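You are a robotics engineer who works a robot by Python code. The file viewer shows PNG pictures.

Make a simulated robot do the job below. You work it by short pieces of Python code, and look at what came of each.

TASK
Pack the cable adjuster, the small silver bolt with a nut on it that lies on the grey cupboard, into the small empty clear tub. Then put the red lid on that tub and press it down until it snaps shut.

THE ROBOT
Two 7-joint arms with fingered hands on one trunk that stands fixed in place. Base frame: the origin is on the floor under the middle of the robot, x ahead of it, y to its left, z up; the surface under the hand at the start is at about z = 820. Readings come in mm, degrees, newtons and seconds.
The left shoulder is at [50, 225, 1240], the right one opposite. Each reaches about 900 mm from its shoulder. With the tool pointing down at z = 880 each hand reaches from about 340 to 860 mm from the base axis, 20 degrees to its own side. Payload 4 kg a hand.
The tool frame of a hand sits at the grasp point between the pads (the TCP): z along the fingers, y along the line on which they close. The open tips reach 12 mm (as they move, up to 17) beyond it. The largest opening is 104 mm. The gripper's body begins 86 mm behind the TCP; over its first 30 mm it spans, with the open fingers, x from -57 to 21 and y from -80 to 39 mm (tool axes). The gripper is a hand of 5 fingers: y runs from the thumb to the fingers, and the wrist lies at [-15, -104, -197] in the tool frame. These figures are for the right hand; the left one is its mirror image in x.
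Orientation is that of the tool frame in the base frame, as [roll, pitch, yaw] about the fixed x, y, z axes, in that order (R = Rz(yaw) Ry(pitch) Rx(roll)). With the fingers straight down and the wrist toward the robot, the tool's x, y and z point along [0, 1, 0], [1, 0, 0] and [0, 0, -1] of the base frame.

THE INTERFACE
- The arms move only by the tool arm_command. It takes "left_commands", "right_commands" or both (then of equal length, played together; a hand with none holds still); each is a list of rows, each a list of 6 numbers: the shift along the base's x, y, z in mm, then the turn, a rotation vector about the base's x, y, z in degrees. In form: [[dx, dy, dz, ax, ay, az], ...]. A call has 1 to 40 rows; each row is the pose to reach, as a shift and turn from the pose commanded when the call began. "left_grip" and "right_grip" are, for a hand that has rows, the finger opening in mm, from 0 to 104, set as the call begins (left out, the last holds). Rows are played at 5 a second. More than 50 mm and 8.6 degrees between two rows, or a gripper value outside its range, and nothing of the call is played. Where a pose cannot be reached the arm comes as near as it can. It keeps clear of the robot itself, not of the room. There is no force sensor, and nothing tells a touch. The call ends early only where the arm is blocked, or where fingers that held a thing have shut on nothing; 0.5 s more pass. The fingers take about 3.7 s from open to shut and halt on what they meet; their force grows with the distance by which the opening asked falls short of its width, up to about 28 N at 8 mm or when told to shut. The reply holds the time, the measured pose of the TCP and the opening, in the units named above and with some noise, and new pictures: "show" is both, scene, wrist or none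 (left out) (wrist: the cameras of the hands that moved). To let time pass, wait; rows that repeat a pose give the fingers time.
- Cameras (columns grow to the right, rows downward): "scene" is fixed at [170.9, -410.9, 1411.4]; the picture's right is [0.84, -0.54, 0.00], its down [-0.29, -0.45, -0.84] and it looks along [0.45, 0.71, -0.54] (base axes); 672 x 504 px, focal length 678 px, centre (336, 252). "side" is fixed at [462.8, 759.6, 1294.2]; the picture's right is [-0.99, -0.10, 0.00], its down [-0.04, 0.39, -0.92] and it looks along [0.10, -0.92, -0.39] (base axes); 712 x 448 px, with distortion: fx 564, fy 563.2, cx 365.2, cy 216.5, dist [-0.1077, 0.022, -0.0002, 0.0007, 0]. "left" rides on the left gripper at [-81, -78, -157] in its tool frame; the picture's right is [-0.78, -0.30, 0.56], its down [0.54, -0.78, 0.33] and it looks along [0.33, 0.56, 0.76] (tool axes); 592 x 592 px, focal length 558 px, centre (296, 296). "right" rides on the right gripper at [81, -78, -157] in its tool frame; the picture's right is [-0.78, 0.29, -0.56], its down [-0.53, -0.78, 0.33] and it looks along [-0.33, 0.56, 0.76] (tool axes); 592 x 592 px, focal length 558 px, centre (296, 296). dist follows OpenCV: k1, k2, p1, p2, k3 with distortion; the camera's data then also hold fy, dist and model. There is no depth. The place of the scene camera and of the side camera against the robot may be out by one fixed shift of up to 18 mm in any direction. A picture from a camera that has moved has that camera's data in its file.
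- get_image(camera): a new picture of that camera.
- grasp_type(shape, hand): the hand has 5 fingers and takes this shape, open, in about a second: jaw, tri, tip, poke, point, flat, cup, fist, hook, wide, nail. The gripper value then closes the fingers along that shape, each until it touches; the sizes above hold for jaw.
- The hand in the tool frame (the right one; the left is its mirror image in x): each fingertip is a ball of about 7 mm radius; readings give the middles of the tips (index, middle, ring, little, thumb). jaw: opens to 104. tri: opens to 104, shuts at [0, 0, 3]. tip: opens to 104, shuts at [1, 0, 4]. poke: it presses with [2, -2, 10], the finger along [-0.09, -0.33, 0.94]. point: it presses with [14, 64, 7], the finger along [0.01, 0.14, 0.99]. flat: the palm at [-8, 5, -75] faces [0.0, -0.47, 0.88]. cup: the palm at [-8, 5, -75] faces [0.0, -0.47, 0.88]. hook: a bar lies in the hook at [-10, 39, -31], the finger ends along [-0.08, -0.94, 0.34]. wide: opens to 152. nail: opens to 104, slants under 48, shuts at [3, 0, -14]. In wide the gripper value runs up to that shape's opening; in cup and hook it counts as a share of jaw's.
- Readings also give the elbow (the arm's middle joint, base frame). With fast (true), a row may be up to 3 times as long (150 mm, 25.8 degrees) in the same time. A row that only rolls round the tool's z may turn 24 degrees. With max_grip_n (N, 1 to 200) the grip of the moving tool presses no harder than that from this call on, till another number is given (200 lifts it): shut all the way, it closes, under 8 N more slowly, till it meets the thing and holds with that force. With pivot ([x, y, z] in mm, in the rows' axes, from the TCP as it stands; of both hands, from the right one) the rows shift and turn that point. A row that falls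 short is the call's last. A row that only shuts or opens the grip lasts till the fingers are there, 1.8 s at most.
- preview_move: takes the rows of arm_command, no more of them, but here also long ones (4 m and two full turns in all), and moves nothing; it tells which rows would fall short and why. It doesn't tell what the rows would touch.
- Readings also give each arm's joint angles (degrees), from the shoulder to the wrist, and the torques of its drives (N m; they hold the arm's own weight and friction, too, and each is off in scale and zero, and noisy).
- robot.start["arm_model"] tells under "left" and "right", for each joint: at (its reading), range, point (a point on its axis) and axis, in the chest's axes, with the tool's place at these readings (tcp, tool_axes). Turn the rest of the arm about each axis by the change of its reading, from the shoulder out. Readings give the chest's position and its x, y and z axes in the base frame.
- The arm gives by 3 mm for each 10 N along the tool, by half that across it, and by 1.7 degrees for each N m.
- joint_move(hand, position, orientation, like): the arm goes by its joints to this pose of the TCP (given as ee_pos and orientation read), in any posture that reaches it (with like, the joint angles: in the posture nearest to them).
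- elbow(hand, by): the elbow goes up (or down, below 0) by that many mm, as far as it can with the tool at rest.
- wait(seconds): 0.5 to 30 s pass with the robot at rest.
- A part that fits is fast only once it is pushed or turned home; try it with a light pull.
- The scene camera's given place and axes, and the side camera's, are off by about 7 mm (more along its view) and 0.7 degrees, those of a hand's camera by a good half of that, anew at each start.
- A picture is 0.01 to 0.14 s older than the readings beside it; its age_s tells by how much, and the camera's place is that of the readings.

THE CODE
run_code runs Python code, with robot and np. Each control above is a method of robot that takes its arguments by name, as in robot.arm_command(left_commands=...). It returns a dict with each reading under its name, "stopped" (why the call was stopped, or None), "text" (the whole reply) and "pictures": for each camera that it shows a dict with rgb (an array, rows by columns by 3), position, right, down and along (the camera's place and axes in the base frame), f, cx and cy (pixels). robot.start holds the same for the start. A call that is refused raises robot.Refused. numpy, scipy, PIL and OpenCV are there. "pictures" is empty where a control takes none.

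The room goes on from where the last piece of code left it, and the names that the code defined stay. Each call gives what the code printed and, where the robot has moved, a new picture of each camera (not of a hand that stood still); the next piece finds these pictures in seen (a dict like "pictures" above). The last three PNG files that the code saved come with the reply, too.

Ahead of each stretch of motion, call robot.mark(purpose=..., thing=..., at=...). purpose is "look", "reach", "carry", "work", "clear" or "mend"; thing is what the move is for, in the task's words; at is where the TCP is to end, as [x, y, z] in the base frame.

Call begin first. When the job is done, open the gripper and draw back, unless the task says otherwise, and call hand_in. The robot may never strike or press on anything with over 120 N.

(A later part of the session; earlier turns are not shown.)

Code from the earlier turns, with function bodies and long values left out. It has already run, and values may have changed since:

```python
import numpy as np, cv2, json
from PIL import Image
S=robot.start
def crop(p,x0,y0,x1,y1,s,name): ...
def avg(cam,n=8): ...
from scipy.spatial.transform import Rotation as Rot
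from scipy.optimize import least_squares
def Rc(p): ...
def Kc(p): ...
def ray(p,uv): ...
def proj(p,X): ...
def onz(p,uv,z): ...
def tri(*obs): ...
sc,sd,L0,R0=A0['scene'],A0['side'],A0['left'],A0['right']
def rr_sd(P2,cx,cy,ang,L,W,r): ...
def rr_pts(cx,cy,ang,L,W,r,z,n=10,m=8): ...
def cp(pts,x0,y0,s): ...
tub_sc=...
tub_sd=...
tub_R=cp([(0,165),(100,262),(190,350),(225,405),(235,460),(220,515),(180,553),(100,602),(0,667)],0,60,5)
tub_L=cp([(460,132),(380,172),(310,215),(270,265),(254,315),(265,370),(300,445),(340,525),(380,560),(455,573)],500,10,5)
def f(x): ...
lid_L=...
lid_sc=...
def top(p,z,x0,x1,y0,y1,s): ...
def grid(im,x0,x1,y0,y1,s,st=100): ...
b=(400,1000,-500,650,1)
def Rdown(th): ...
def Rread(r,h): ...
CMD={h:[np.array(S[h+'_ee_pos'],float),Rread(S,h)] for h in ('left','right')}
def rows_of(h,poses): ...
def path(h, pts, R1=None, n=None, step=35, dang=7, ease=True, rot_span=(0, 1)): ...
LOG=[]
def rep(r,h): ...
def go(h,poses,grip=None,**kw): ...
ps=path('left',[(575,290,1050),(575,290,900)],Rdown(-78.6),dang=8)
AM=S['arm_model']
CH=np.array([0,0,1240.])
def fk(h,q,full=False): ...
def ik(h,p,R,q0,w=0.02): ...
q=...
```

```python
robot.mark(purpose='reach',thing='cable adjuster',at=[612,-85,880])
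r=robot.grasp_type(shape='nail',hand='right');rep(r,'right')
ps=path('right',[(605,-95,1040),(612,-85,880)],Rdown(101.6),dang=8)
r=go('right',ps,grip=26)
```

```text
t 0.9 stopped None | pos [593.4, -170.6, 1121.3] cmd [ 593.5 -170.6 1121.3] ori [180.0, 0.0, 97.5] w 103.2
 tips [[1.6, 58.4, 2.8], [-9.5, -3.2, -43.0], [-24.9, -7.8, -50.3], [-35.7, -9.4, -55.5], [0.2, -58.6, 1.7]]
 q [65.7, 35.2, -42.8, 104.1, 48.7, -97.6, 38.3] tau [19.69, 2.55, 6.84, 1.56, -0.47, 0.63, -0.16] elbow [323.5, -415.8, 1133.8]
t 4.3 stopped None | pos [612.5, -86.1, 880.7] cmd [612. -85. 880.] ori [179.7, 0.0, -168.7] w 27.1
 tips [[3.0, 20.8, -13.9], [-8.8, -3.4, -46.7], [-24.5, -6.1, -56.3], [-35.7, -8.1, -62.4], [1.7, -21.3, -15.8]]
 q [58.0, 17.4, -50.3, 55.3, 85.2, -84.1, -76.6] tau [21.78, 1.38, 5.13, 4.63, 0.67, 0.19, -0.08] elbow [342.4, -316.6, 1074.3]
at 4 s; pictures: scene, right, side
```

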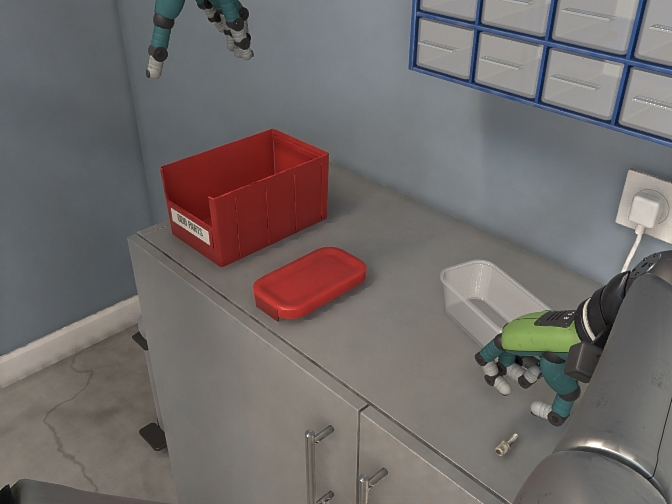

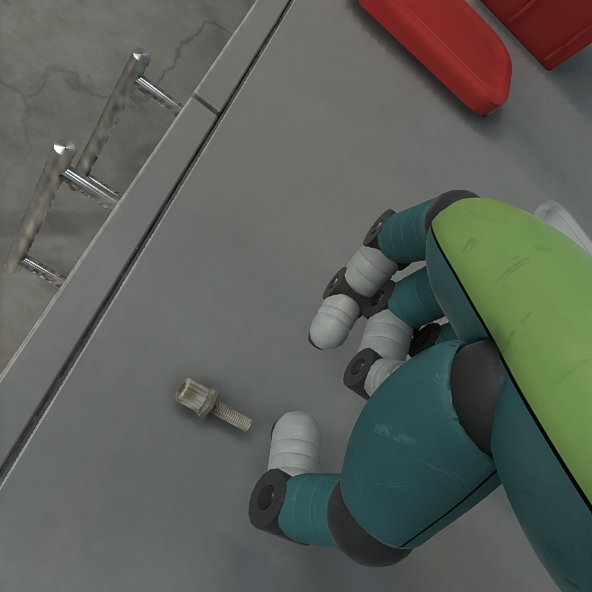

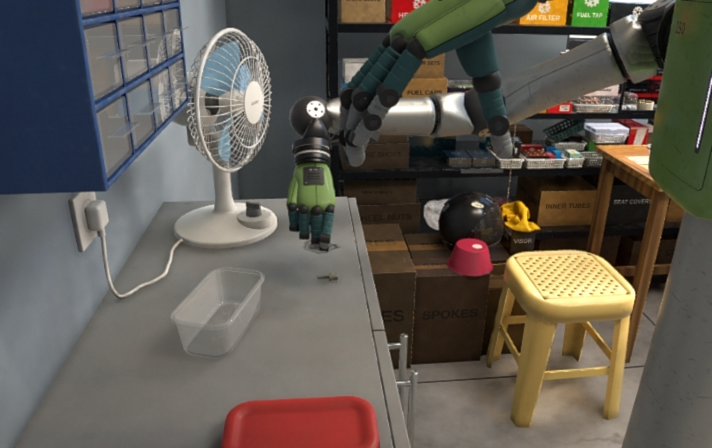

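```python
A1={c:avg(c) for c in ['scene','side','right']}; r1=r
def tipsW(r,h): return Rread(r,h).apply(np.array(r[h+'_fingertips']))+r[h+'_ee_pos']
def over(p,box,s,name,pts=None,lines=None,rad=None):
    x0,y0,x1,y1=box
    im=np.array(Image.fromarray(p['rgb']).crop(box).resize(((x1-x0)*s,(y1-y0)*s),Image.BICUBIC))
    if pts is not None:
        for X in np.array(pts).reshape(-1,3):
            uv=(proj(p,X)[0]-[x0,y0])*s; c=tuple(int(round(v)) for v in uv)
            cv2.circle(im,c,2,(255,255,0),-1)
            if rad: cv2.circle(im,c,int(rad*p['f']/((X-p['position'])@p['along'])*s),(255,255,0),1,cv2.LINE_AA)
    cols=[(255,255,0),(0,255,255),(0,255,0),(255,0,255)]
    for i,l in enumerate(lines or []):
        uv=((proj(p,l)-[x0,y0])*s*16).astype(np.int32)
        cv2.polylines(im,[uv],True,cols[i%4],1,cv2.LINE_AA,4)
    Image.fromarray(im).save(name)
tw=tipsW(r1,'right');print(tw)
over(A1['right'],(160,270,400,480),4,'a.png',tw,rad=7)
over(A1['scene'],(470,340,590,470),8,'b.png',tw,rad=7)
over(A1['side'],(280,200,360,290),10,'c.png',tw,rad=7)
```

```text
[[ 605.5   -66.36  894.71]
 [ 621.84  -87.95  927.38]
 [ 637.78  -87.57  936.97]
 [ 649.16  -87.37  943.06]
 [ 615.02 -107.4   896.39]]
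at 4 s; pictures: a.png, b.png, c.png
```

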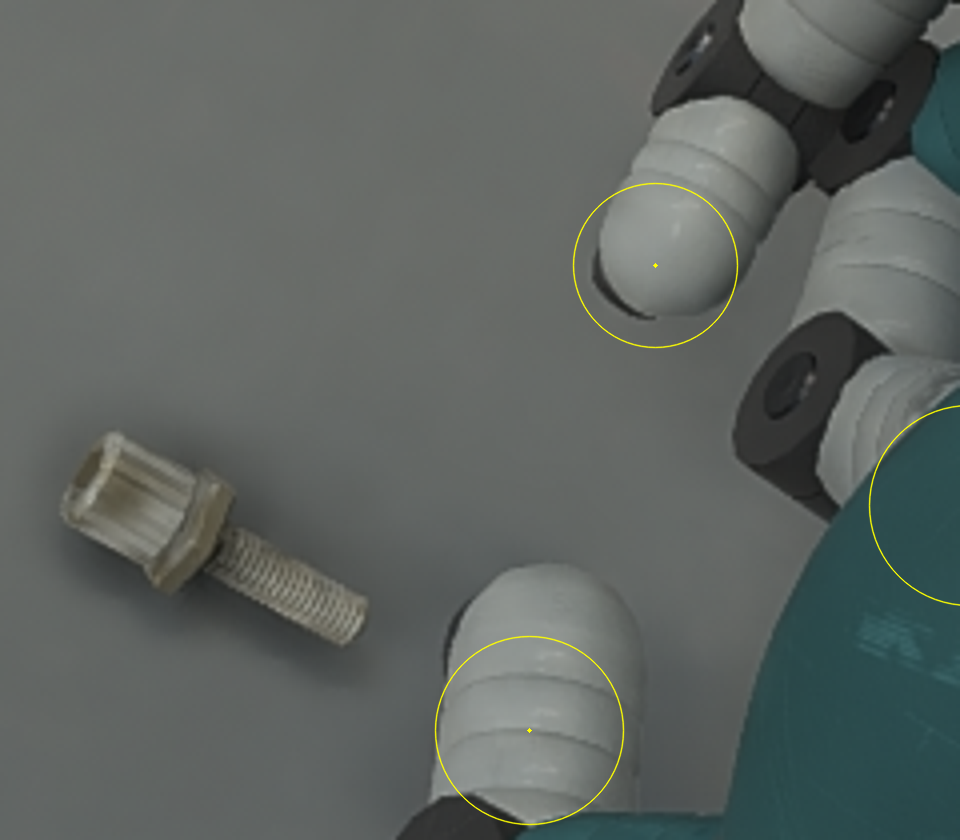

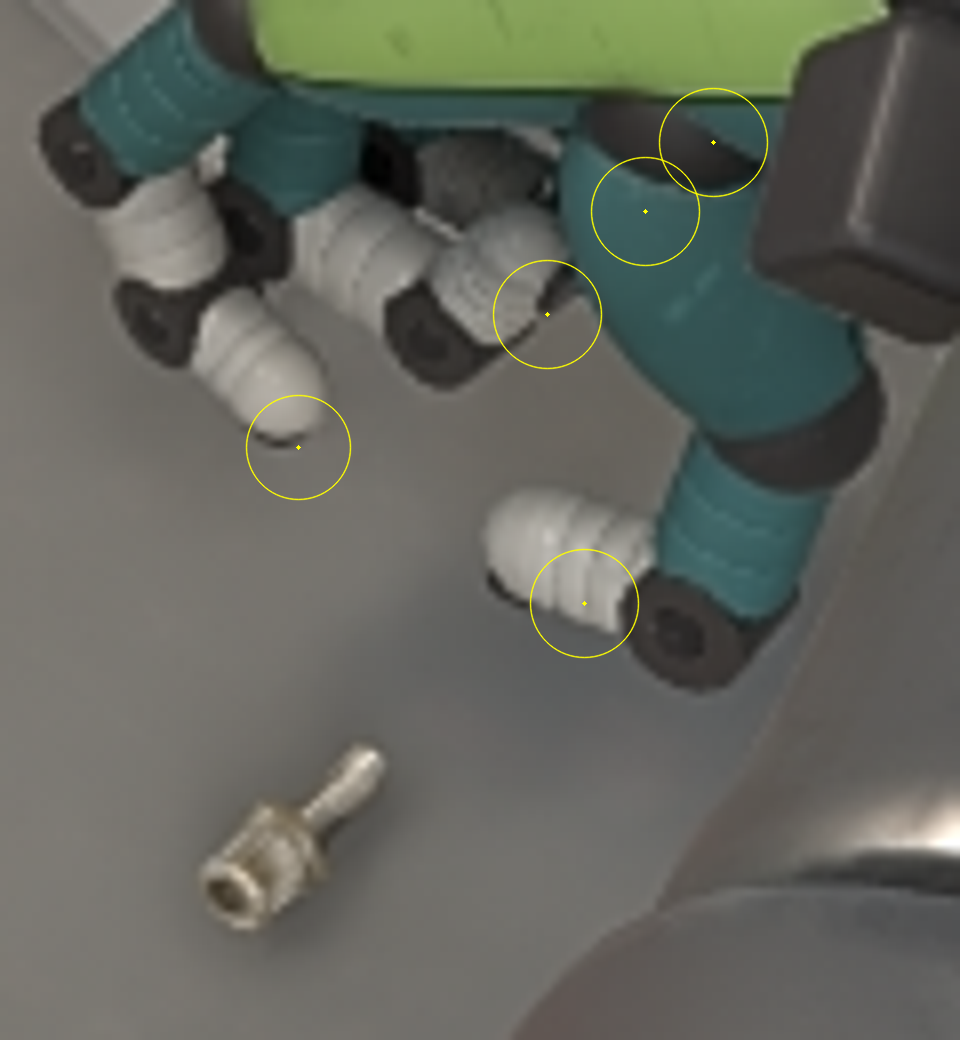

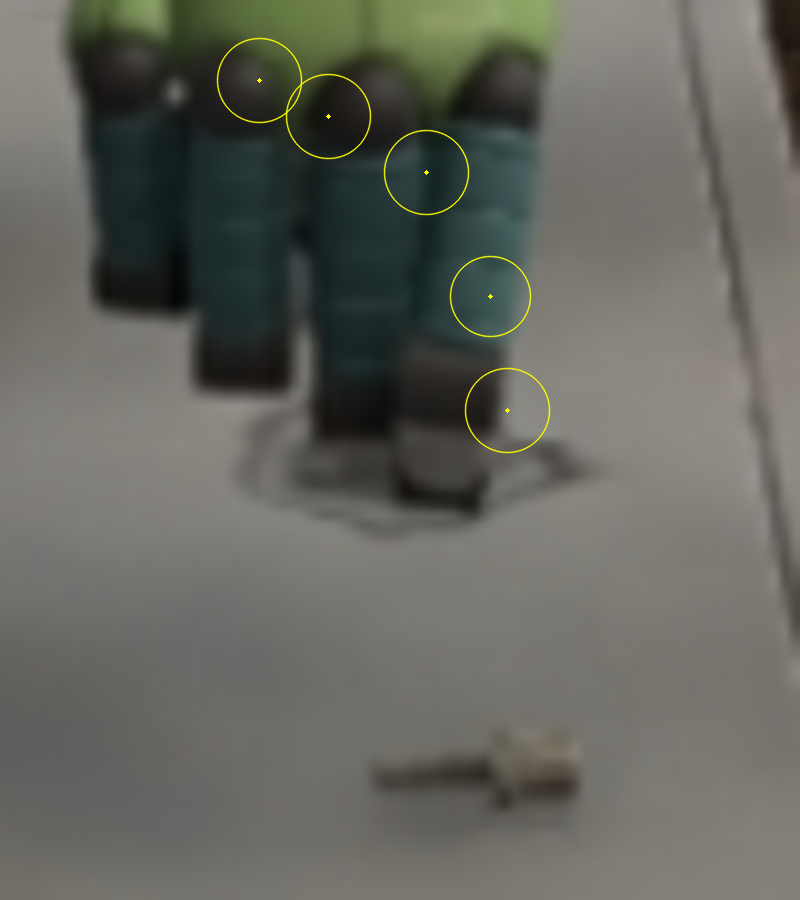

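```python
def sheet(items,name,h=15,s=10,cols=4):
    tiles=[]
    for lab,p,(u,v) in items:
        x0,y0=int(u)-h,int(v)-h
        im=np.array(Image.fromarray(p['rgb']).crop((x0,y0,x0+2*h,y0+2*h)).resize((2*h*s,2*h*s),Image.BICUBIC))
        im=np.clip(im*1.3,0,255).astype(np.uint8)
        c=(int((u-x0)*s),int((v-y0)*s)); cv2.drawMarker(im,c,(0,255,0),cv2.MARKER_CROSS,9,1)
        cv2.putText(im,f'{lab} {u:.1f},{v:.1f}',(3,14),0,.45,(255,255,0)); im[:,-1]=255; im[-1]=255
        tiles.append(im)
    while len(tiles)%cols: tiles.append(tiles[0]*0)
    Image.fromarray(np.vstack([np.hstack(tiles[i:i+cols]) for i in range(0,len(tiles),cols)])).save(name)
R1=A1['right'];sc1=A1['scene'];sd1=A1['side']
sheet([('gap sc',sc1,(369,404)),('gap sd',sd1,(372.5,330)),('gap R1',R1,(219,114)),('bin sc',sc1,(222,267)),
('h1 sc',sc1,(310,432)),('h1 sd',sd1,(404,336)),('h1 R1',R1,(140,54)),('bin R1',R1,(549,70)),
('h2 sc',sc1,(363,479)),('h2 sd',sd1,(414,373)),('h2 R1',R1,(64,148)),('bin L0',L0,(417,474))],'a.png')
sheet([('flapA sc',sc1,(278.5,321.5)),('flapA R1',R1,(484,117)),('flapB sc',sc1,(256,306.5)),('flapB L0',L0,(542,430)),
('stain R0',R0,(131,487)),('stain sd',sd,(339,246)),('cor sd',sd,(348.5,197.5)),('cor sc',sc1,(136,233)),
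('lab sc',sc1,(210,245)),('lab L0',L0,(389,484)),('binT sc',sc1,(209,198)),('binT L0',L0,(350,467))],'b.png')
crop(R1,340,0,592,140,4,'c.png')
```

```text
at 4 s; pictures: a.png, b.png, c.png
```

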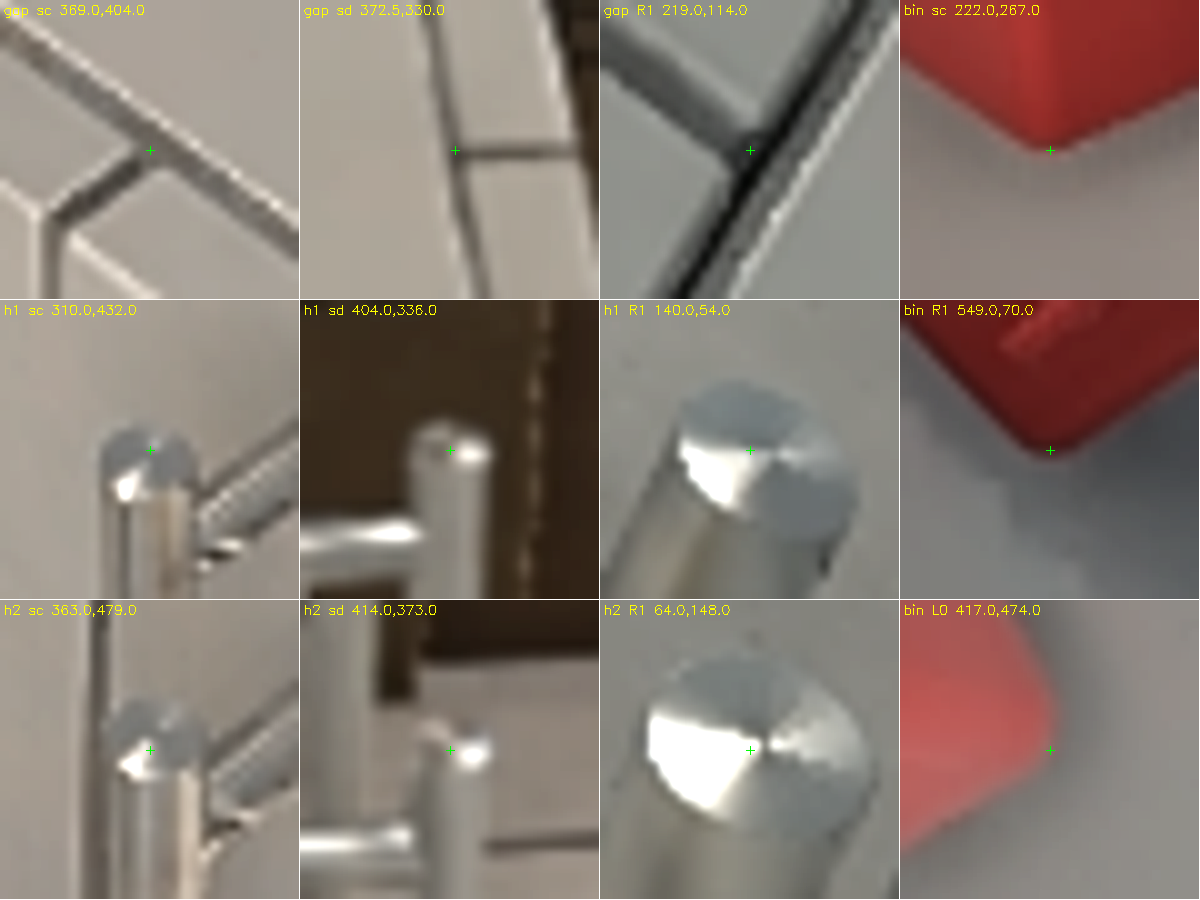

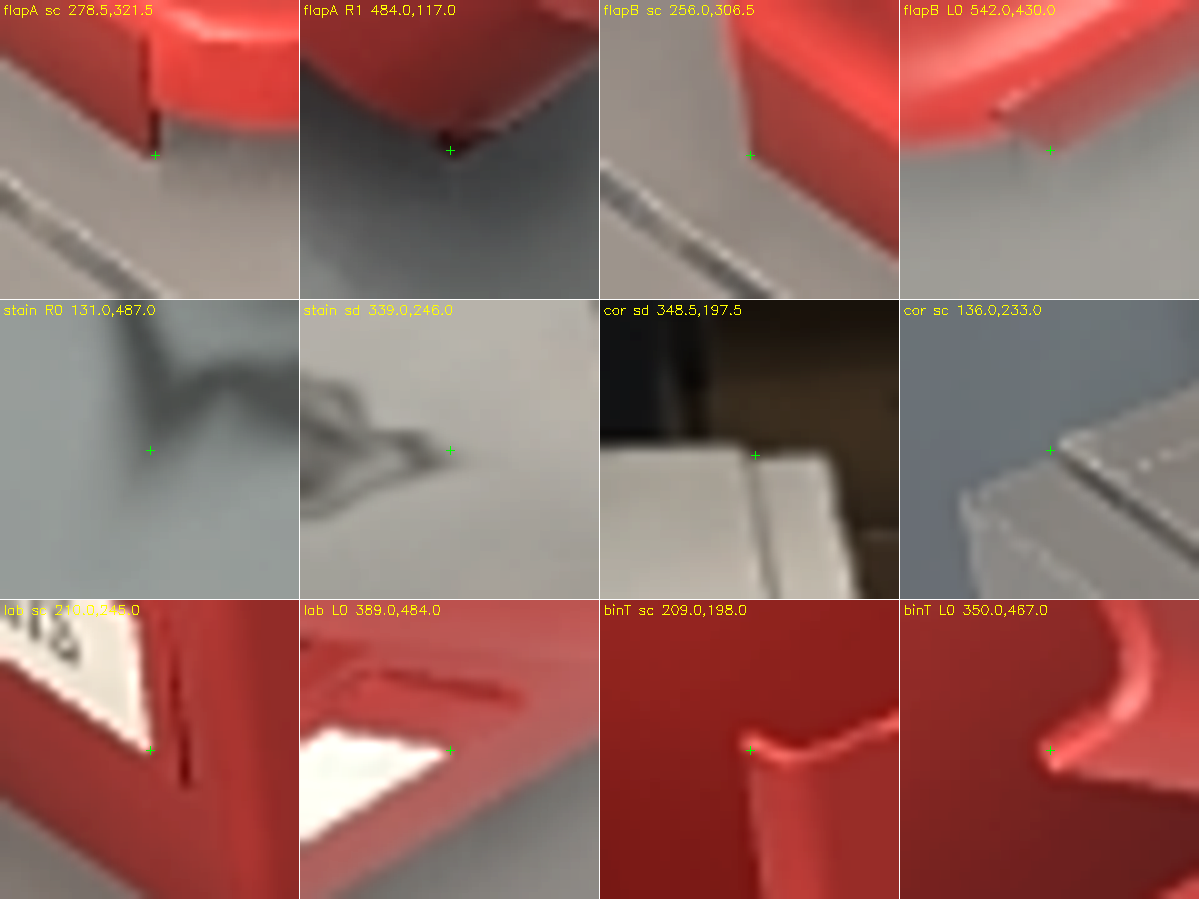

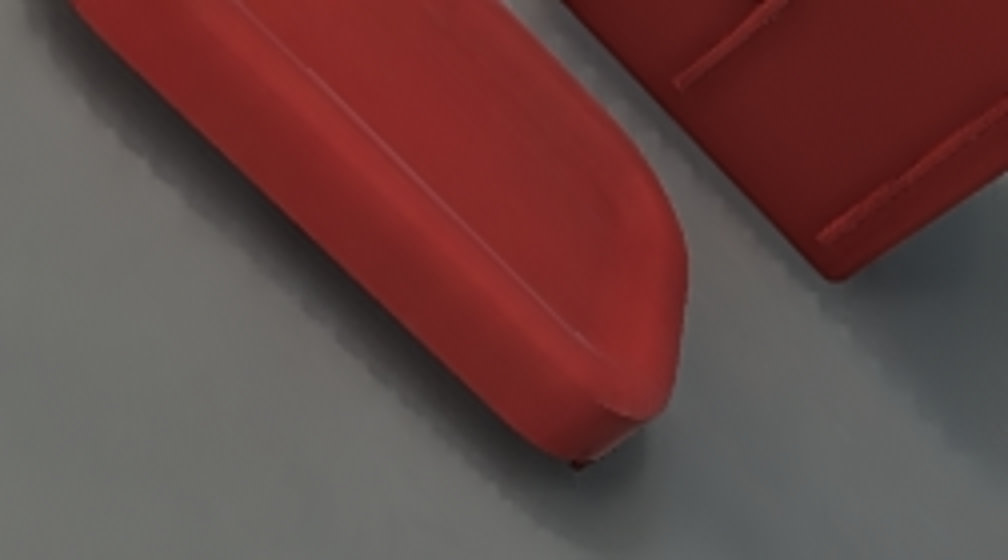

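```python
VIEWS={'sc':(sc,'scene'),'sd':(sd,'side'),'R0':(R0,'right'),'R1':(R1,'right'),'L0':(L0,'left')}
def corr(p,d):
    q=dict(p);M=Rc(p)
    q['position']=p['position']+d[:3]@M
    M2=Rot.from_rotvec(np.radians(d[3:6])).as_matrix()@M
    q['right'],q['down'],q['along']=M2; return q
OBS={
'tip':{'sc':(480+512/14,420+207/14),'sd':(305+222/18,262+277/18),'R1':(160+355/4,270+621/4)},
'head':{'sc':(480+262/14,420+447/14),'sd':(305+592/18,262+260/18),'R1':(160+88/4,270+476/4)},
'gap':{'sc':(368.5,404.6),'sd':(372.9,330.3),'R1':(218,113.5)},
'h1':{'sc':(310,433.2),'sd':(414.2,373.2),'R1':(141.8,55.2)},
'h2':{'sc':(363.3,478.2),'sd':(404,335.5),'R1':(65.2,147.7)},
'binF':{'sc':(222,266.8),'L0':(417,473.5)},
'binB':{'sc':(327,219),'R1':(549,70.3)},
'lab':{'sc':(210.2,245.3),'L0':(389,484)},
'binT':{'sc':(208.5,197),'L0':(349.8,468)},
'flapB':{'sc':(256,306.5),'L0':(542.5,430.5)},
'stain':{'R0':(132.5,482),'sd':(335.5,246.3)},
}
KNOWN=[(tw[0],{'sc':(470+281/8,340+392/8),'sd':(280+443/10,200+462/10),'R1':(160+668/4,270+248/4)},1.5)]
ONTOP=['binF','binB','flapB','stain']
SIG={'scene':[9,9,10,.6,.6,.6],'side':[9,9,10,.6,.6,.6],'right':[2,2,3,.3,.3,.3],'left':[2,2,3,.3,.3,.3]}
TUBO={'sc':tub_sc,'sd':tub_sd,'R0':tub_R,'L0':tub_L}
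LIDO={'sc':lid_sc,'L0':lid_L}
def BA(verbose=True):
    cams=['scene','side','right','left']; names=list(OBS); hv=[v for v in VIEWS if VIEWS[v][1] in('left','right')]
    X0=[tri(*[(VIEWS[v][0],uv) for v,uv in OBS[n].items()])[0] for n in names]+[k[0] for k in KNOWN]
    x0=np.r_[np.zeros(24),820,[735,80,84,162,91,25,878],[575,290,11.4,168,97,27,843],np.zeros(6*len(hv)),np.ravel(X0)]
    o=39+6*len(hv)
    def un(x):
        V={v:corr(p,x[6*cams.index(c):6*cams.index(c)+6]+(x[39+6*hv.index(v):45+6*hv.index(v)] if v in hv else 0)) for v,(p,c) in VIEWS.items()}
        return V,x[o:].reshape(-1,3)
    def f(x):
        V,X=un(x);e=[x[6*i:6*i+6]/SIG[c] for i,c in enumerate(cams)]
        e.append(x[39:o]/np.tile([.5,.5,.5,.1,.1,.1],len(hv)))
        for i,n in enumerate(names):
            for v,uv in OBS[n].items(): e.append((proj(V[v],X[i])[0]-uv)/0.7)
            if n in ONTOP: e.append([(X[i,2]-x[24])/1.0])
        for j,(Xk,ob,s) in enumerate(KNOWN):
            Xi=X[len(names)+j];e.append((Xi-Xk)/s)
            for v,uv in ob.items(): e.append((proj(V[v],Xi)[0]-uv)/1.0)
        for v,uv in TUBO.items(): e.append(rr_sd(onz(V[v],uv,x[31]),*x[25:31])/1.5)
        for v,uv in LIDO.items(): e.append(rr_sd(onz(V[v],uv,x[38]),*x[32:38])/2)
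        e.append([(x[24]-820)/5])
        return np.concatenate(e)
    r=least_squares(f,x0,loss='soft_l1',f_scale=2);V,X=un(r.x)
    C=np.linalg.inv(r.jac.T@r.jac);sg=np.sqrt(np.diag(C))
    if verbose:
        for i,c in enumerate(cams): print(c,r.x[6*i:6*i+6])
        print('top',r.x[24],sg[24]);print('tub',r.x[25:32],sg[25:32]);print('lid',r.x[32:39],sg[32:39])
        for i,n in enumerate(names): print(n,X[i],sg[o+3*i:o+3*i+3],{v:round(float(np.linalg.norm(proj(V[v],X[i])[0]-uv)),1) for v,uv in OBS[n].items()})
        for j,k in enumerate(KNOWN): print('known',X[len(names)+j]-k[0])
    return V,{c:r.x[6*i:6*i+6] for i,c in enumerate(cams)},r.x,dict(zip(names,X))
V,D,xb,XP=BA()
for z in (822,826,830): print(z,onz(V['R1'],cp([(88,476),(355,621),(115,432),(64,520),(217,471),(165,592),(180,525),(215,545)],160,270,4),z))
```

```text
scene [ 2.14  0.03 -5.44  0.39  0.11 -0.01]
side [ 4.24 -3.22  3.06 -0.2  -0.31  0.06]
right [-0.35  0.26 -3.99 -0.02  0.16 -0.27]
left [ 0.49  0.5   1.71  0.08 -0.02 -0.02]
top 821.5431271809596 2.191230039314503
tub [733.72  81.23  84.27 162.66  91.68  25.71 877.48] [1.49 1.45 0.52 1.43 0.91 1.51 1.82]
lid [573.22 289.93  11.19 167.78  96.48  27.58 844.07] [1.78 2.34 0.71 1.7  1.26 2.52 2.15]
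tip [622.62 -78.75 826.72] [1.03 1.11 2.03] {'sc': 0.5, 'sd': 0.3, 'R1': 0.1}
head [589.43 -85.79 826.4 ] [0.96 1.08 2.01] {'sc': 0.2, 'sd': 0.9, 'R1': 0.2}
gap [514.93  55.45 816.54] [1.13 1.55 1.84] {'sc': 0.7, 'sd': 0.4, 'R1': 0.3}
h1 [451.76  91.07 771.24] [1.34 1.75 2.  ] {'sc': 0.6, 'sd': 0.3, 'R1': 0.2}
h2 [470.26  -0.11 771.79] [1.21 1.38 2.03] {'sc': 0.3, 'sd': 0.4, 'R1': 0.2}
binF [484.89 414.96 821.56] [2.06 3.01 2.36] {'sc': 0.6, 'L0': 0.3}
binB [701.21 452.96 821.68] [2.6  4.31 2.34] {'sc': 0.2, 'R1': 0.2}
lab [476.77 430.21 856.01] [2.11 3.23 3.17] {'sc': 0.1, 'L0': 0.1}
binT [479.42 420.27 943.84] [2.03 2.96 2.95] {'sc': 0.1, 'L0': 0.1}
flapB [485.56 297.18 821.19] [1.73 2.35 2.26] {'sc': 0.4, 'L0': 0.1}
stain [ 609.93 -210.31  821.81] [1.29 1.49 2.24] {'R0': 0.1, 'sd': 0.5}
known [-0.01  1.11 -0.17]
822 [[590.39 -83.8  822.  ]
 [624.24 -76.45 822.  ]
 [589.88 -78.02 822.  ]
 [591.14 -89.2  822.  ]
 [601.54 -73.68 822.  ]
 [604.47 -88.1  822.  ]
 [601.62 -81.26 822.  ]
 [606.08 -80.39 822.  ]]
826 [[589.61 -85.57 826.  ]
 [622.84 -78.36 826.  ]
 [589.11 -79.9  826.  ]
 [590.35 -90.88 826.  ]
 [600.56 -75.64 826.  ]
 [603.43 -89.79 826.  ]
 [600.64 -83.08 826.  ]
 [605.02 -82.23 826.  ]]
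830 [[588.83 -87.35 830.  ]
 [621.45 -80.27 830.  ]
 [588.34 -81.78 830.  ]
 [589.55 -92.56 830.  ]
 [599.58 -77.6  830.  ]
 [602.4  -91.49 830.  ]
 [599.65 -84.91 830.  ]
 [603.95 -84.07 830.  ]]
at 4 s; pictures: none, as the robot has not moved
```

```python
def toTool(r,h,X): return Rread(r,h).inv().apply(np.array(X)-r[h+'_ee_pos'])
for nm,a,b in (('thumb',(545,655),(533,543)),('index',(668,248),(281,392))):
    X,e=tri((V['R1'],cp([a],160,270,4)),(V['sc'],cp([b],470,340,8)));print(nm,toTool(r1,'right',X),e)
X,e=tri((V['R1'],(266,499)),(V['sc'],cp([(678,632)],470,340,8)));print('thumb joint',toTool(r1,'right',X),e)
Rb=Rdown(101.9)
g=np.array([598.4,-83.9,0])-Rb.apply([2.5,1.5,0]);g[2]=819
g[:2]-=[0.3,-0.6]
print(g)
robot.mark(purpose='reach',thing='cable adjuster',at=[g[0],g[1],813])
r=go('right',path('right',[(g[0],g[1],855),g],Rb,n=5));r2=r
A2={c:avg(c) for c in ['scene','side','right']}
crop(A2['right'],200,280,400,500,4,'a.png');crop(A2['scene'],450,380,570,500,8,'b.png');crop(A2['side'],290,230,370,300,10,'c.png')
```

```text
thumb [  3.55 -17.66 -16.39] [0.1, 0.1]
index [  3.97  20.56 -15.99] [0.1, 0.1]
thumb joint [  9.68 -41.18 -22.92] [0.2, 0.2]
[600.86 -84.25 819.  ]
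t 5.7 stopped None | pos [603.0, -86.6, 818.6] cmd [600.9 -84.3 819. ] ori [179.7, -0.2, -168.2] w 27.1
 tips [[3.0, 20.8, -13.9], [-8.8, -3.4, -46.7], [-24.5, -6.1, -56.3], [-35.7, -8.1, -62.4], [1.7, -21.3, -15.8]]
 q [53.7, 15.9, -50.7, 50.9, 83.5, -80.0, -82.3] tau [21.68, 0.88, 4.96, 4.44, 0.68, 0.2, -0.16] elbow [331.6, -305.5, 1047.9]
at 6 s; pictures: scene, right, side, a.png, b.png, c.png
```

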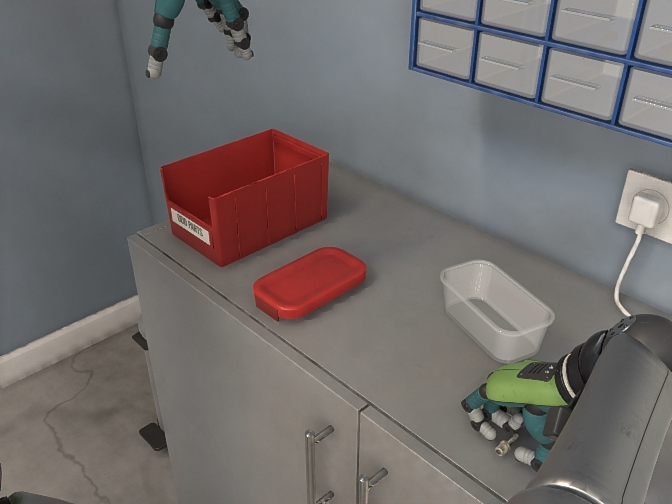

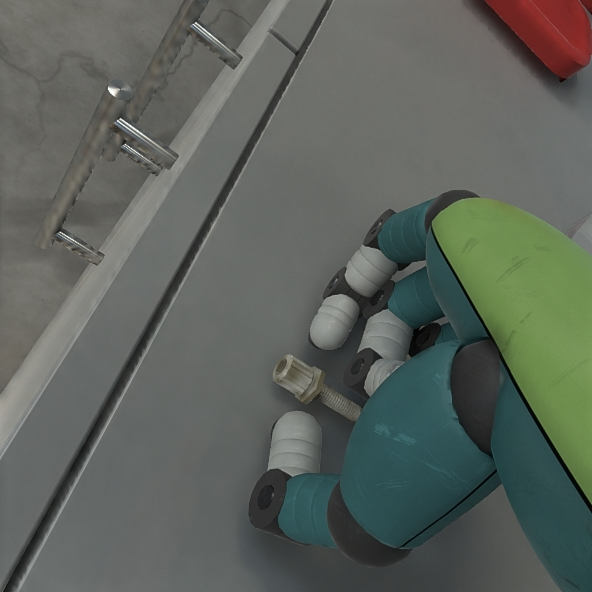

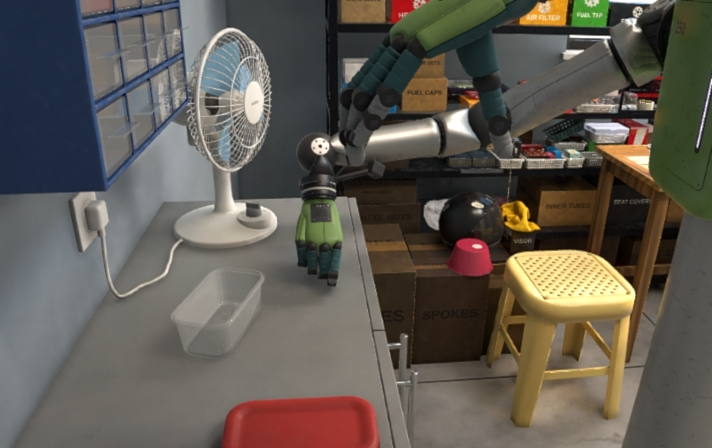

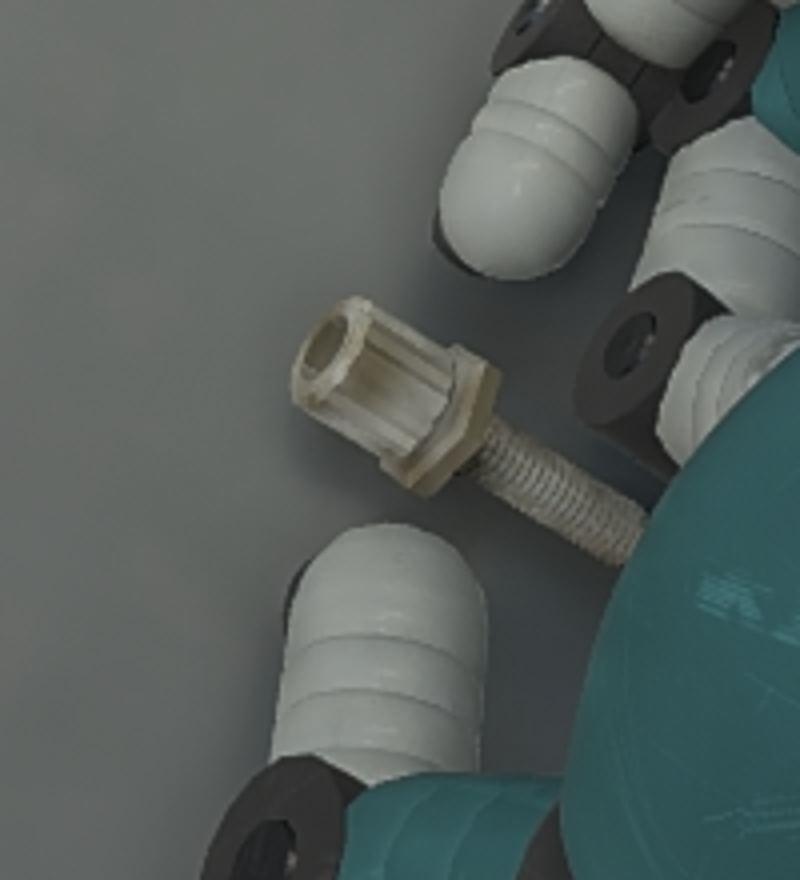

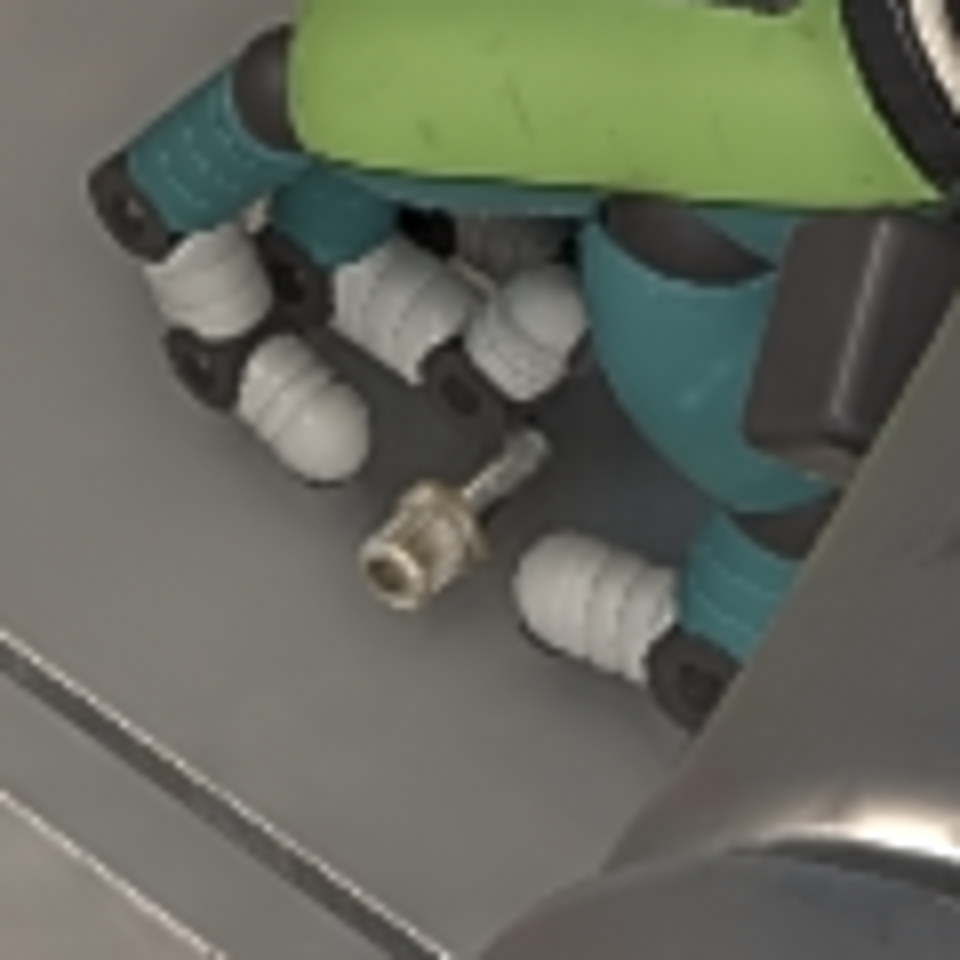

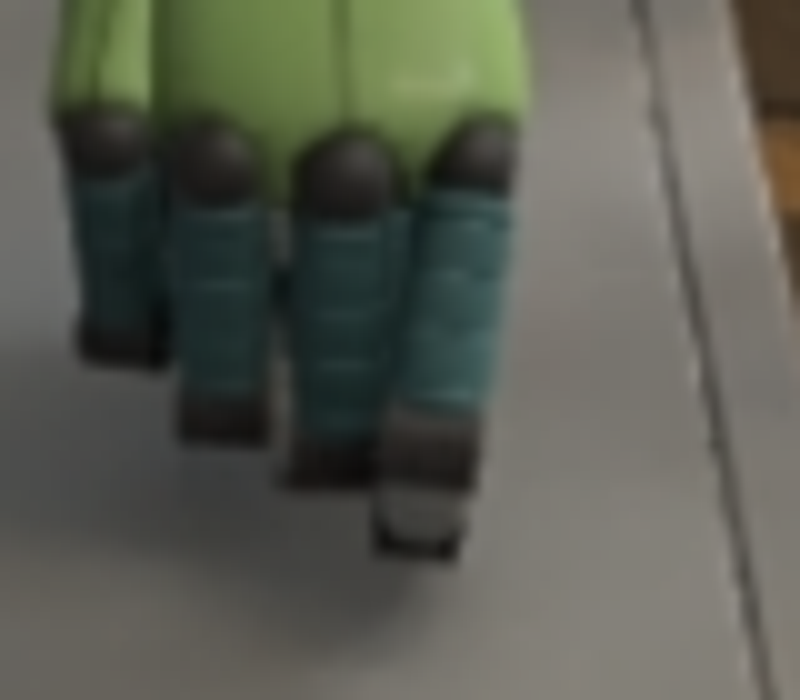

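```python
R2=A2['right'];VIEWS['R2']=(R2,'right')
OBS['head']['R2']=tuple(cp([(326,348)],200,280,4)[0])
OBS['h2']['R2']=(120,90.3);OBS['gap']['R2']=(298.5,52.5)
OBS['nutA']={'R1':tuple(cp([(167,591)],160,270,4)[0]),'R2':tuple(cp([(425,498)],200,280,4)[0]),'R0':(7.3,371.3)}
OBS['flapC']={'R1':(484.5,117.7),'R2':(561.5,81.5)}
ONTOP.append('flapC')
tw2=tipsW(r2,'right')
KNOWN.append((tw2[0],{'sc':tuple(cp([(322,432)],450,380,8)[0]),'sd':(290+42,230+51),'R2':(160+668/4,270+248/4)},1.5))
V,D,xb,XP=BA()
print(toTool(r2,'right',XP['head']),toTool(r2,'right',XP['tip']))
sheet([('h2',R2,OBS['h2']['R2']),('gap',R2,OBS['gap']['R2']),('flapC',R2,OBS['flapC']['R2']),('nut',R0,OBS['nutA']['R0'])],'a.png')
```

```text
scene [11.31  0.7  -2.18  0.47  0.59  0.05]
side [ 1.1  -5.11 12.96 -0.15 -0.4   0.61]
right [ 2.37  0.7  -9.53  0.35  0.45 -0.07]
left [ 1.59  0.09  2.49  0.08 -0.19 -0.09]
top 820.0054341875202 1.995634195627235
tub [732.17  79.61  84.04 161.43  89.78  25.29 877.47] [1.46 1.41 0.53 1.45 0.93 1.54 1.53]
lid [572.83 287.58  11.16 167.07  96.29  27.57 843.15] [1.76 2.3  0.71 1.7  1.25 2.52 1.95]
tip [624.85 -80.7  826.97] [1.03 1.02 1.72] {'sc': 0.6, 'sd': 1.3, 'R1': 0.5}
head [590.99 -87.95 826.81] [0.93 0.98 1.62] {'sc': 0.5, 'sd': 1.5, 'R1': 0.8, 'R2': 0.3}
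gap [515.74  52.38 818.53] [1.05 1.44 1.52] {'sc': 0.6, 'sd': 0.3, 'R1': 0.6, 'R2': 0.6}
h1 [452.36  86.73 773.36] [1.25 1.67 1.73] {'sc': 0.5, 'sd': 0.3, 'R1': 0.3}
h2 [470.82  -4.07 773.74] [1.11 1.29 1.7 ] {'sc': 0.4, 'sd': 0.2, 'R1': 0.3, 'R2': 0.4}
binF [484.83 412.83 820.04] [2.06 2.96 2.18] {'sc': 0.5, 'L0': 0.3}
binB [701.72 453.07 819.86] [2.62 4.48 2.17] {'sc': 1.0, 'R1': 0.5}
lab [476.83 428.19 854.38] [2.12 3.19 3.07] {'sc': 0.3, 'L0': 0.2}
binT [479.78 418.6  941.81] [2.03 2.94 2.9 ] {'sc': 0.1, 'L0': 0.1}
flapB [485.49 295.04 819.76] [1.73 2.31 2.07] {'sc': 0.3, 'L0': 0.2}
stain [ 604.26 -213.42  820.44] [1.42 1.44 2.08] {'R0': 0.6, 'sd': 3.9}
nutA [606.31 -91.52 825.55] [1.24 1.41 2.63] {'R1': 1.1, 'R2': 0.2, 'R0': 18.5}
flapC [661.   278.6  819.92] [1.92 3.86 2.17] {'R1': 0.1, 'R2': 0.1}
known [2.05 0.43 0.4 ]
known [ 0.74 -0.1  -1.06]
[12.06  1.18 -8.17] [-22.56   1.35  -8.44]
at 6 s; pictures: a.png
```

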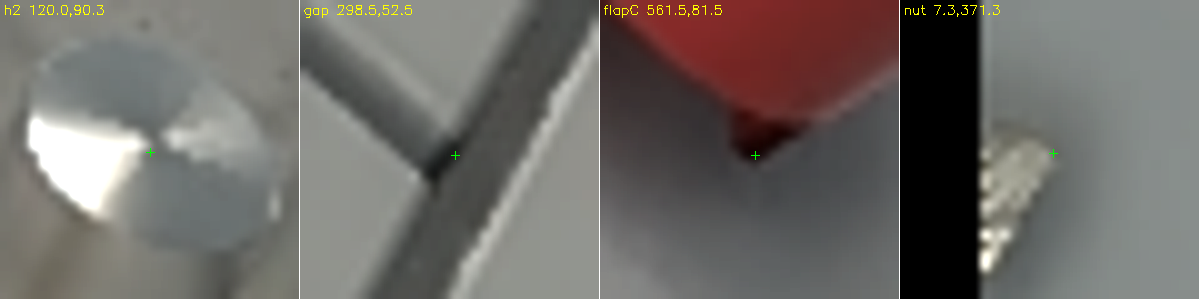

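```python
del OBS['nutA']['R0']
OBS['h2']['R2']=(120.3,88.8);OBS['gap']['R2']=(296.2,53)
V,D,xb,XP=BA()
print(toTool(r2,'right',XP['head']),toTool(r2,'right',XP['tip']))
g2=g.copy();g2[2]=812
r=go('right',path('right',[g2],n=2));r3=r
r=go('right',[(g2,Rb)],grip=0,max_grip_n=5);r4=r
A3={c:avg(c) for c in ['scene','right']}
crop(A3['right'],200,280,400,500,4,'a.png');crop(A3['scene'],450,380,570,500,8,'b.png')
```

```text
scene [ 2.27  0.   -6.58  0.37  0.1  -0.02]
side [ 3.47 -3.59  2.63 -0.24 -0.35  0.13]
right [ 0.44  0.28 -5.74  0.    0.1  -0.24]
left [ 0.43  0.36  1.23  0.06 -0.02 -0.01]
top 822.1362336170727 1.8936145655166186
tub [733.94  80.76  84.27 162.85  91.7   25.7  878.04] [1.38 1.33 0.52 1.39 0.89 1.51 1.48]
lid [573.37 289.58  11.19 167.86  96.51  27.57 844.64] [1.71 2.18 0.7  1.68 1.24 2.52 1.9 ]
tip [622.88 -79.49 827.33] [0.91 1.   1.66] {'sc': 0.3, 'sd': 0.3, 'R1': 0.1}
head [589.42 -86.48 826.88] [0.84 0.98 1.58] {'sc': 0.2, 'sd': 0.8, 'R1': 0.7, 'R2': 0.4}
gap [514.93  54.9  816.98] [1.   1.41 1.47] {'sc': 0.7, 'sd': 0.6, 'R1': 0.2, 'R2': 0.4}
h1 [451.67  90.41 771.98] [1.2  1.61 1.65] {'sc': 0.6, 'sd': 0.3, 'R1': 0.2}
h2 [470.18  -0.8  772.8 ] [1.06 1.26 1.62] {'sc': 0.4, 'sd': 0.3, 'R1': 0.5, 'R2': 0.4}
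binF [485.03 414.59 822.17] [1.99 2.8  2.09] {'sc': 0.6, 'L0': 0.3}
binB [701.59 452.82 822.29] [2.49 4.16 2.07] {'sc': 0.2, 'R1': 0.2}
lab [476.88 429.79 856.73] [2.04 3.04 3.  ] {'sc': 0.1, 'L0': 0.1}
binT [479.47 419.82 944.59] [1.96 2.79 2.83] {'sc': 0.1, 'L0': 0.0}
flapB [485.7  296.84 821.77] [1.66 2.19 1.99] {'sc': 0.4, 'L0': 0.1}
stain [ 609.74 -211.47  822.41] [1.23 1.38 1.95] {'R0': 0.2, 'sd': 0.6}
nutA [603.96 -90.35 826.32] [1.12 1.43 2.54] {'R1': 0.4, 'R2': 0.3}
flapC [659.59 276.86 822.12] [1.82 3.76 2.08] {'R1': 0.1, 'R2': 0.1}
known [0.34 0.79 0.23]
known [-0.72  0.99 -1.05]
[13.3   2.94 -8.22] [-20.88   2.94  -8.79]
t 6.4 stopped None | pos [601.7, -85.9, 812.3] cmd [600.9 -84.3 812. ] ori [179.9, -0.1, -168.1] w 27.3
 tips [[3.3, 19.8, -15.7], [-8.8, -3.4, -46.7], [-24.5, -6.1, -56.3], [-35.7, -8.1, -62.4], [1.6, -21.2, -16.4]]
 q [53.5, 15.5, -50.7, 50.0, 83.4, -79.6, -83.1] tau [19.95, 0.93, 4.76, 4.14, 0.52, 0.08, -0.13] elbow [332.2, -302.6, 1047.0]
t 7.9 stopped None | pos [601.6, -86.2, 811.9] cmd [600.9 -84.3 812. ] ori [179.8, -0.1, -168.2] w 8.9
 tips [[4.5, 8.7, -14.5], [-9.0, -4.4, -50.3], [-24.7, -7.1, -58.8], [-35.4, -8.2, -64.7], [3.2, -13.3, -16.1]]
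 q [53.4, 15.5, -50.7, 50.0, 83.4, -79.6, -83.1] tau [20.79, 0.8, 4.35, 3.95, 0.51, -0.04, -0.15] elbow [332.2, -302.6, 1047.0]
at 8 s; pictures: scene, right, side, a.png, b.png
```

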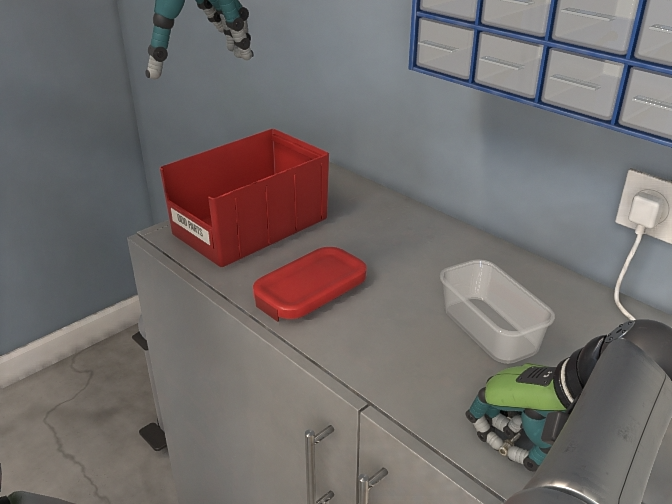

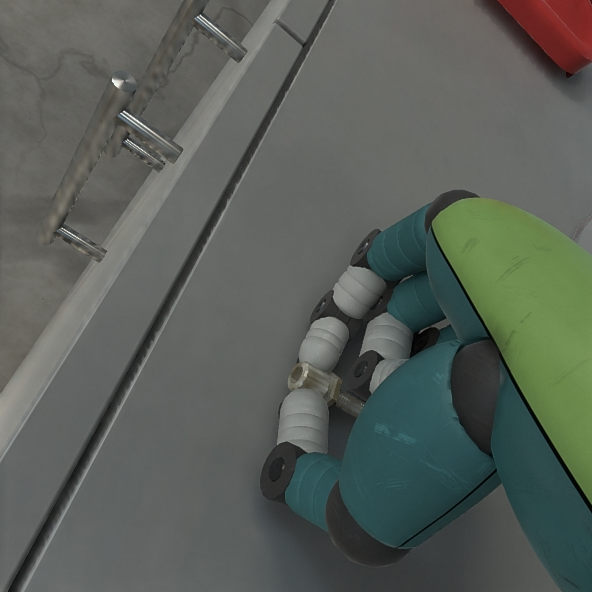

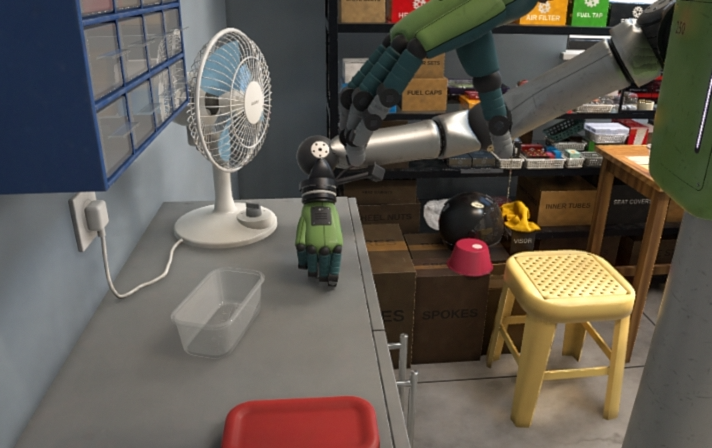

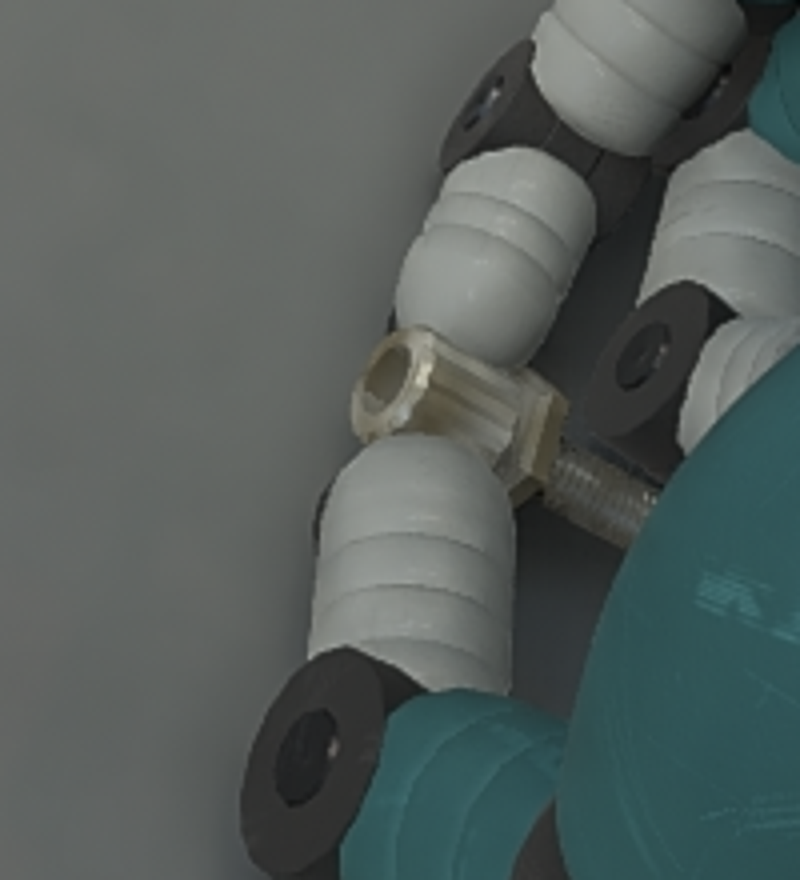

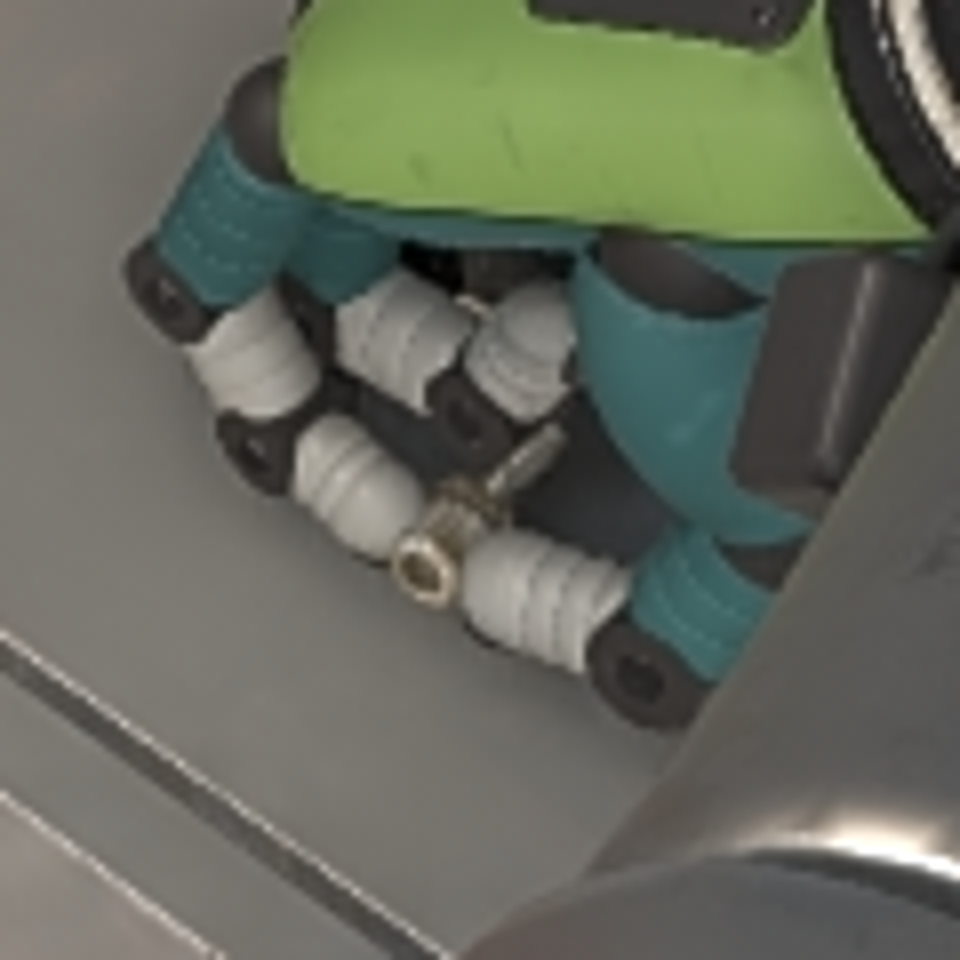

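```python
R3=corr(A3['right'],D['right'])
for nm,a,b in (('iDIP',cp([(485,103)],200,280,4),(257,457)),('iPIP',(364,250),(165,290)),('mDIP',cp([(645,355)],200,280,4),(463,420)),('tIP',cp([(305,752)],200,280,4),(637,675)),('tMCP',(358,530),(760,530)),('head',cp([(388,378)],200,280,4),(423,570))):
    X,e=tri((R3,a),(V['sc'],cp([b],450,380,8)));print(nm,toTool(r4,'right',X),e)
for nm,a,b in (('iPIP',(450,370),(90,150)),('mPIP',(360,400),(250,225))):
    X,e=tri((V['sd'],cp([a],280,200,10)),(V['sc'],cp([b],470,340,8)));print(nm,toTool(r1,'right',X),e)
for nm,uv,yy in (('mPIP',(360,395),42),('rPIP',(243,345),38),('lPIP',(140,270),28)):
    o=toTool(r1,'right',V['sd']['position']);d=Rread(r1,'right').inv().apply(ray(V['sd'],cp([uv],280,200,10))[0]);print(nm,o+d*(yy-o[1])/d[1])
bot_sc=cp([(158,432),(250,530),(350,632),(450,722),(530,742),(600,725),(690,688),(712,660)],420,240,6)
bot_sd=cp([(140,440),(160,460),(220,470),(280,469),(320,448),(380,365),(435,285)],150,240,4)
rb=least_squares(lambda x:np.r_[rr_sd(onz(V['sc'],bot_sc,822),*xb[25:28],*x),rr_sd(onz(V['sd'],bot_sd,822),*xb[25:28],*x)],[140,70,18]);print(rb.x,rb.fun)
```

```text
iDIP [ 10.16  25.88 -17.19] [0.4, 0.4]
iPIP [  8.38  45.37 -32.73] [1.3, 1.3]
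mDIP [ -2.28   3.   -32.99] [0.6, 0.6]
tIP [ 12.29 -35.05 -26.6 ] [0.4, 0.4]
tMCP [  2.01 -45.18 -53.15] [3.1, 3.1]
head [ 10.46  -1.95 -17.29] [0.6, 0.6]
iPIP [  4.79  51.76 -41.63] [2.6, 2.6]
mPIP [ -9.8   34.91 -29.62] [2.0, 2.0]
mPIP [-11.33  42.   -35.25]
rPIP [-29.55  38.   -42.89]
lPIP [-45.59  28.   -52.15]
[143.57  68.24  20.8 ] [-0.25  0.99  1.97  1.12 -0.42 -0.56 -0.43  0.71  1.53  1.22  0.69 -1.82 -2.31 -1.43 -1.01]
at 8 s; pictures: none, as the robot has not moved
```

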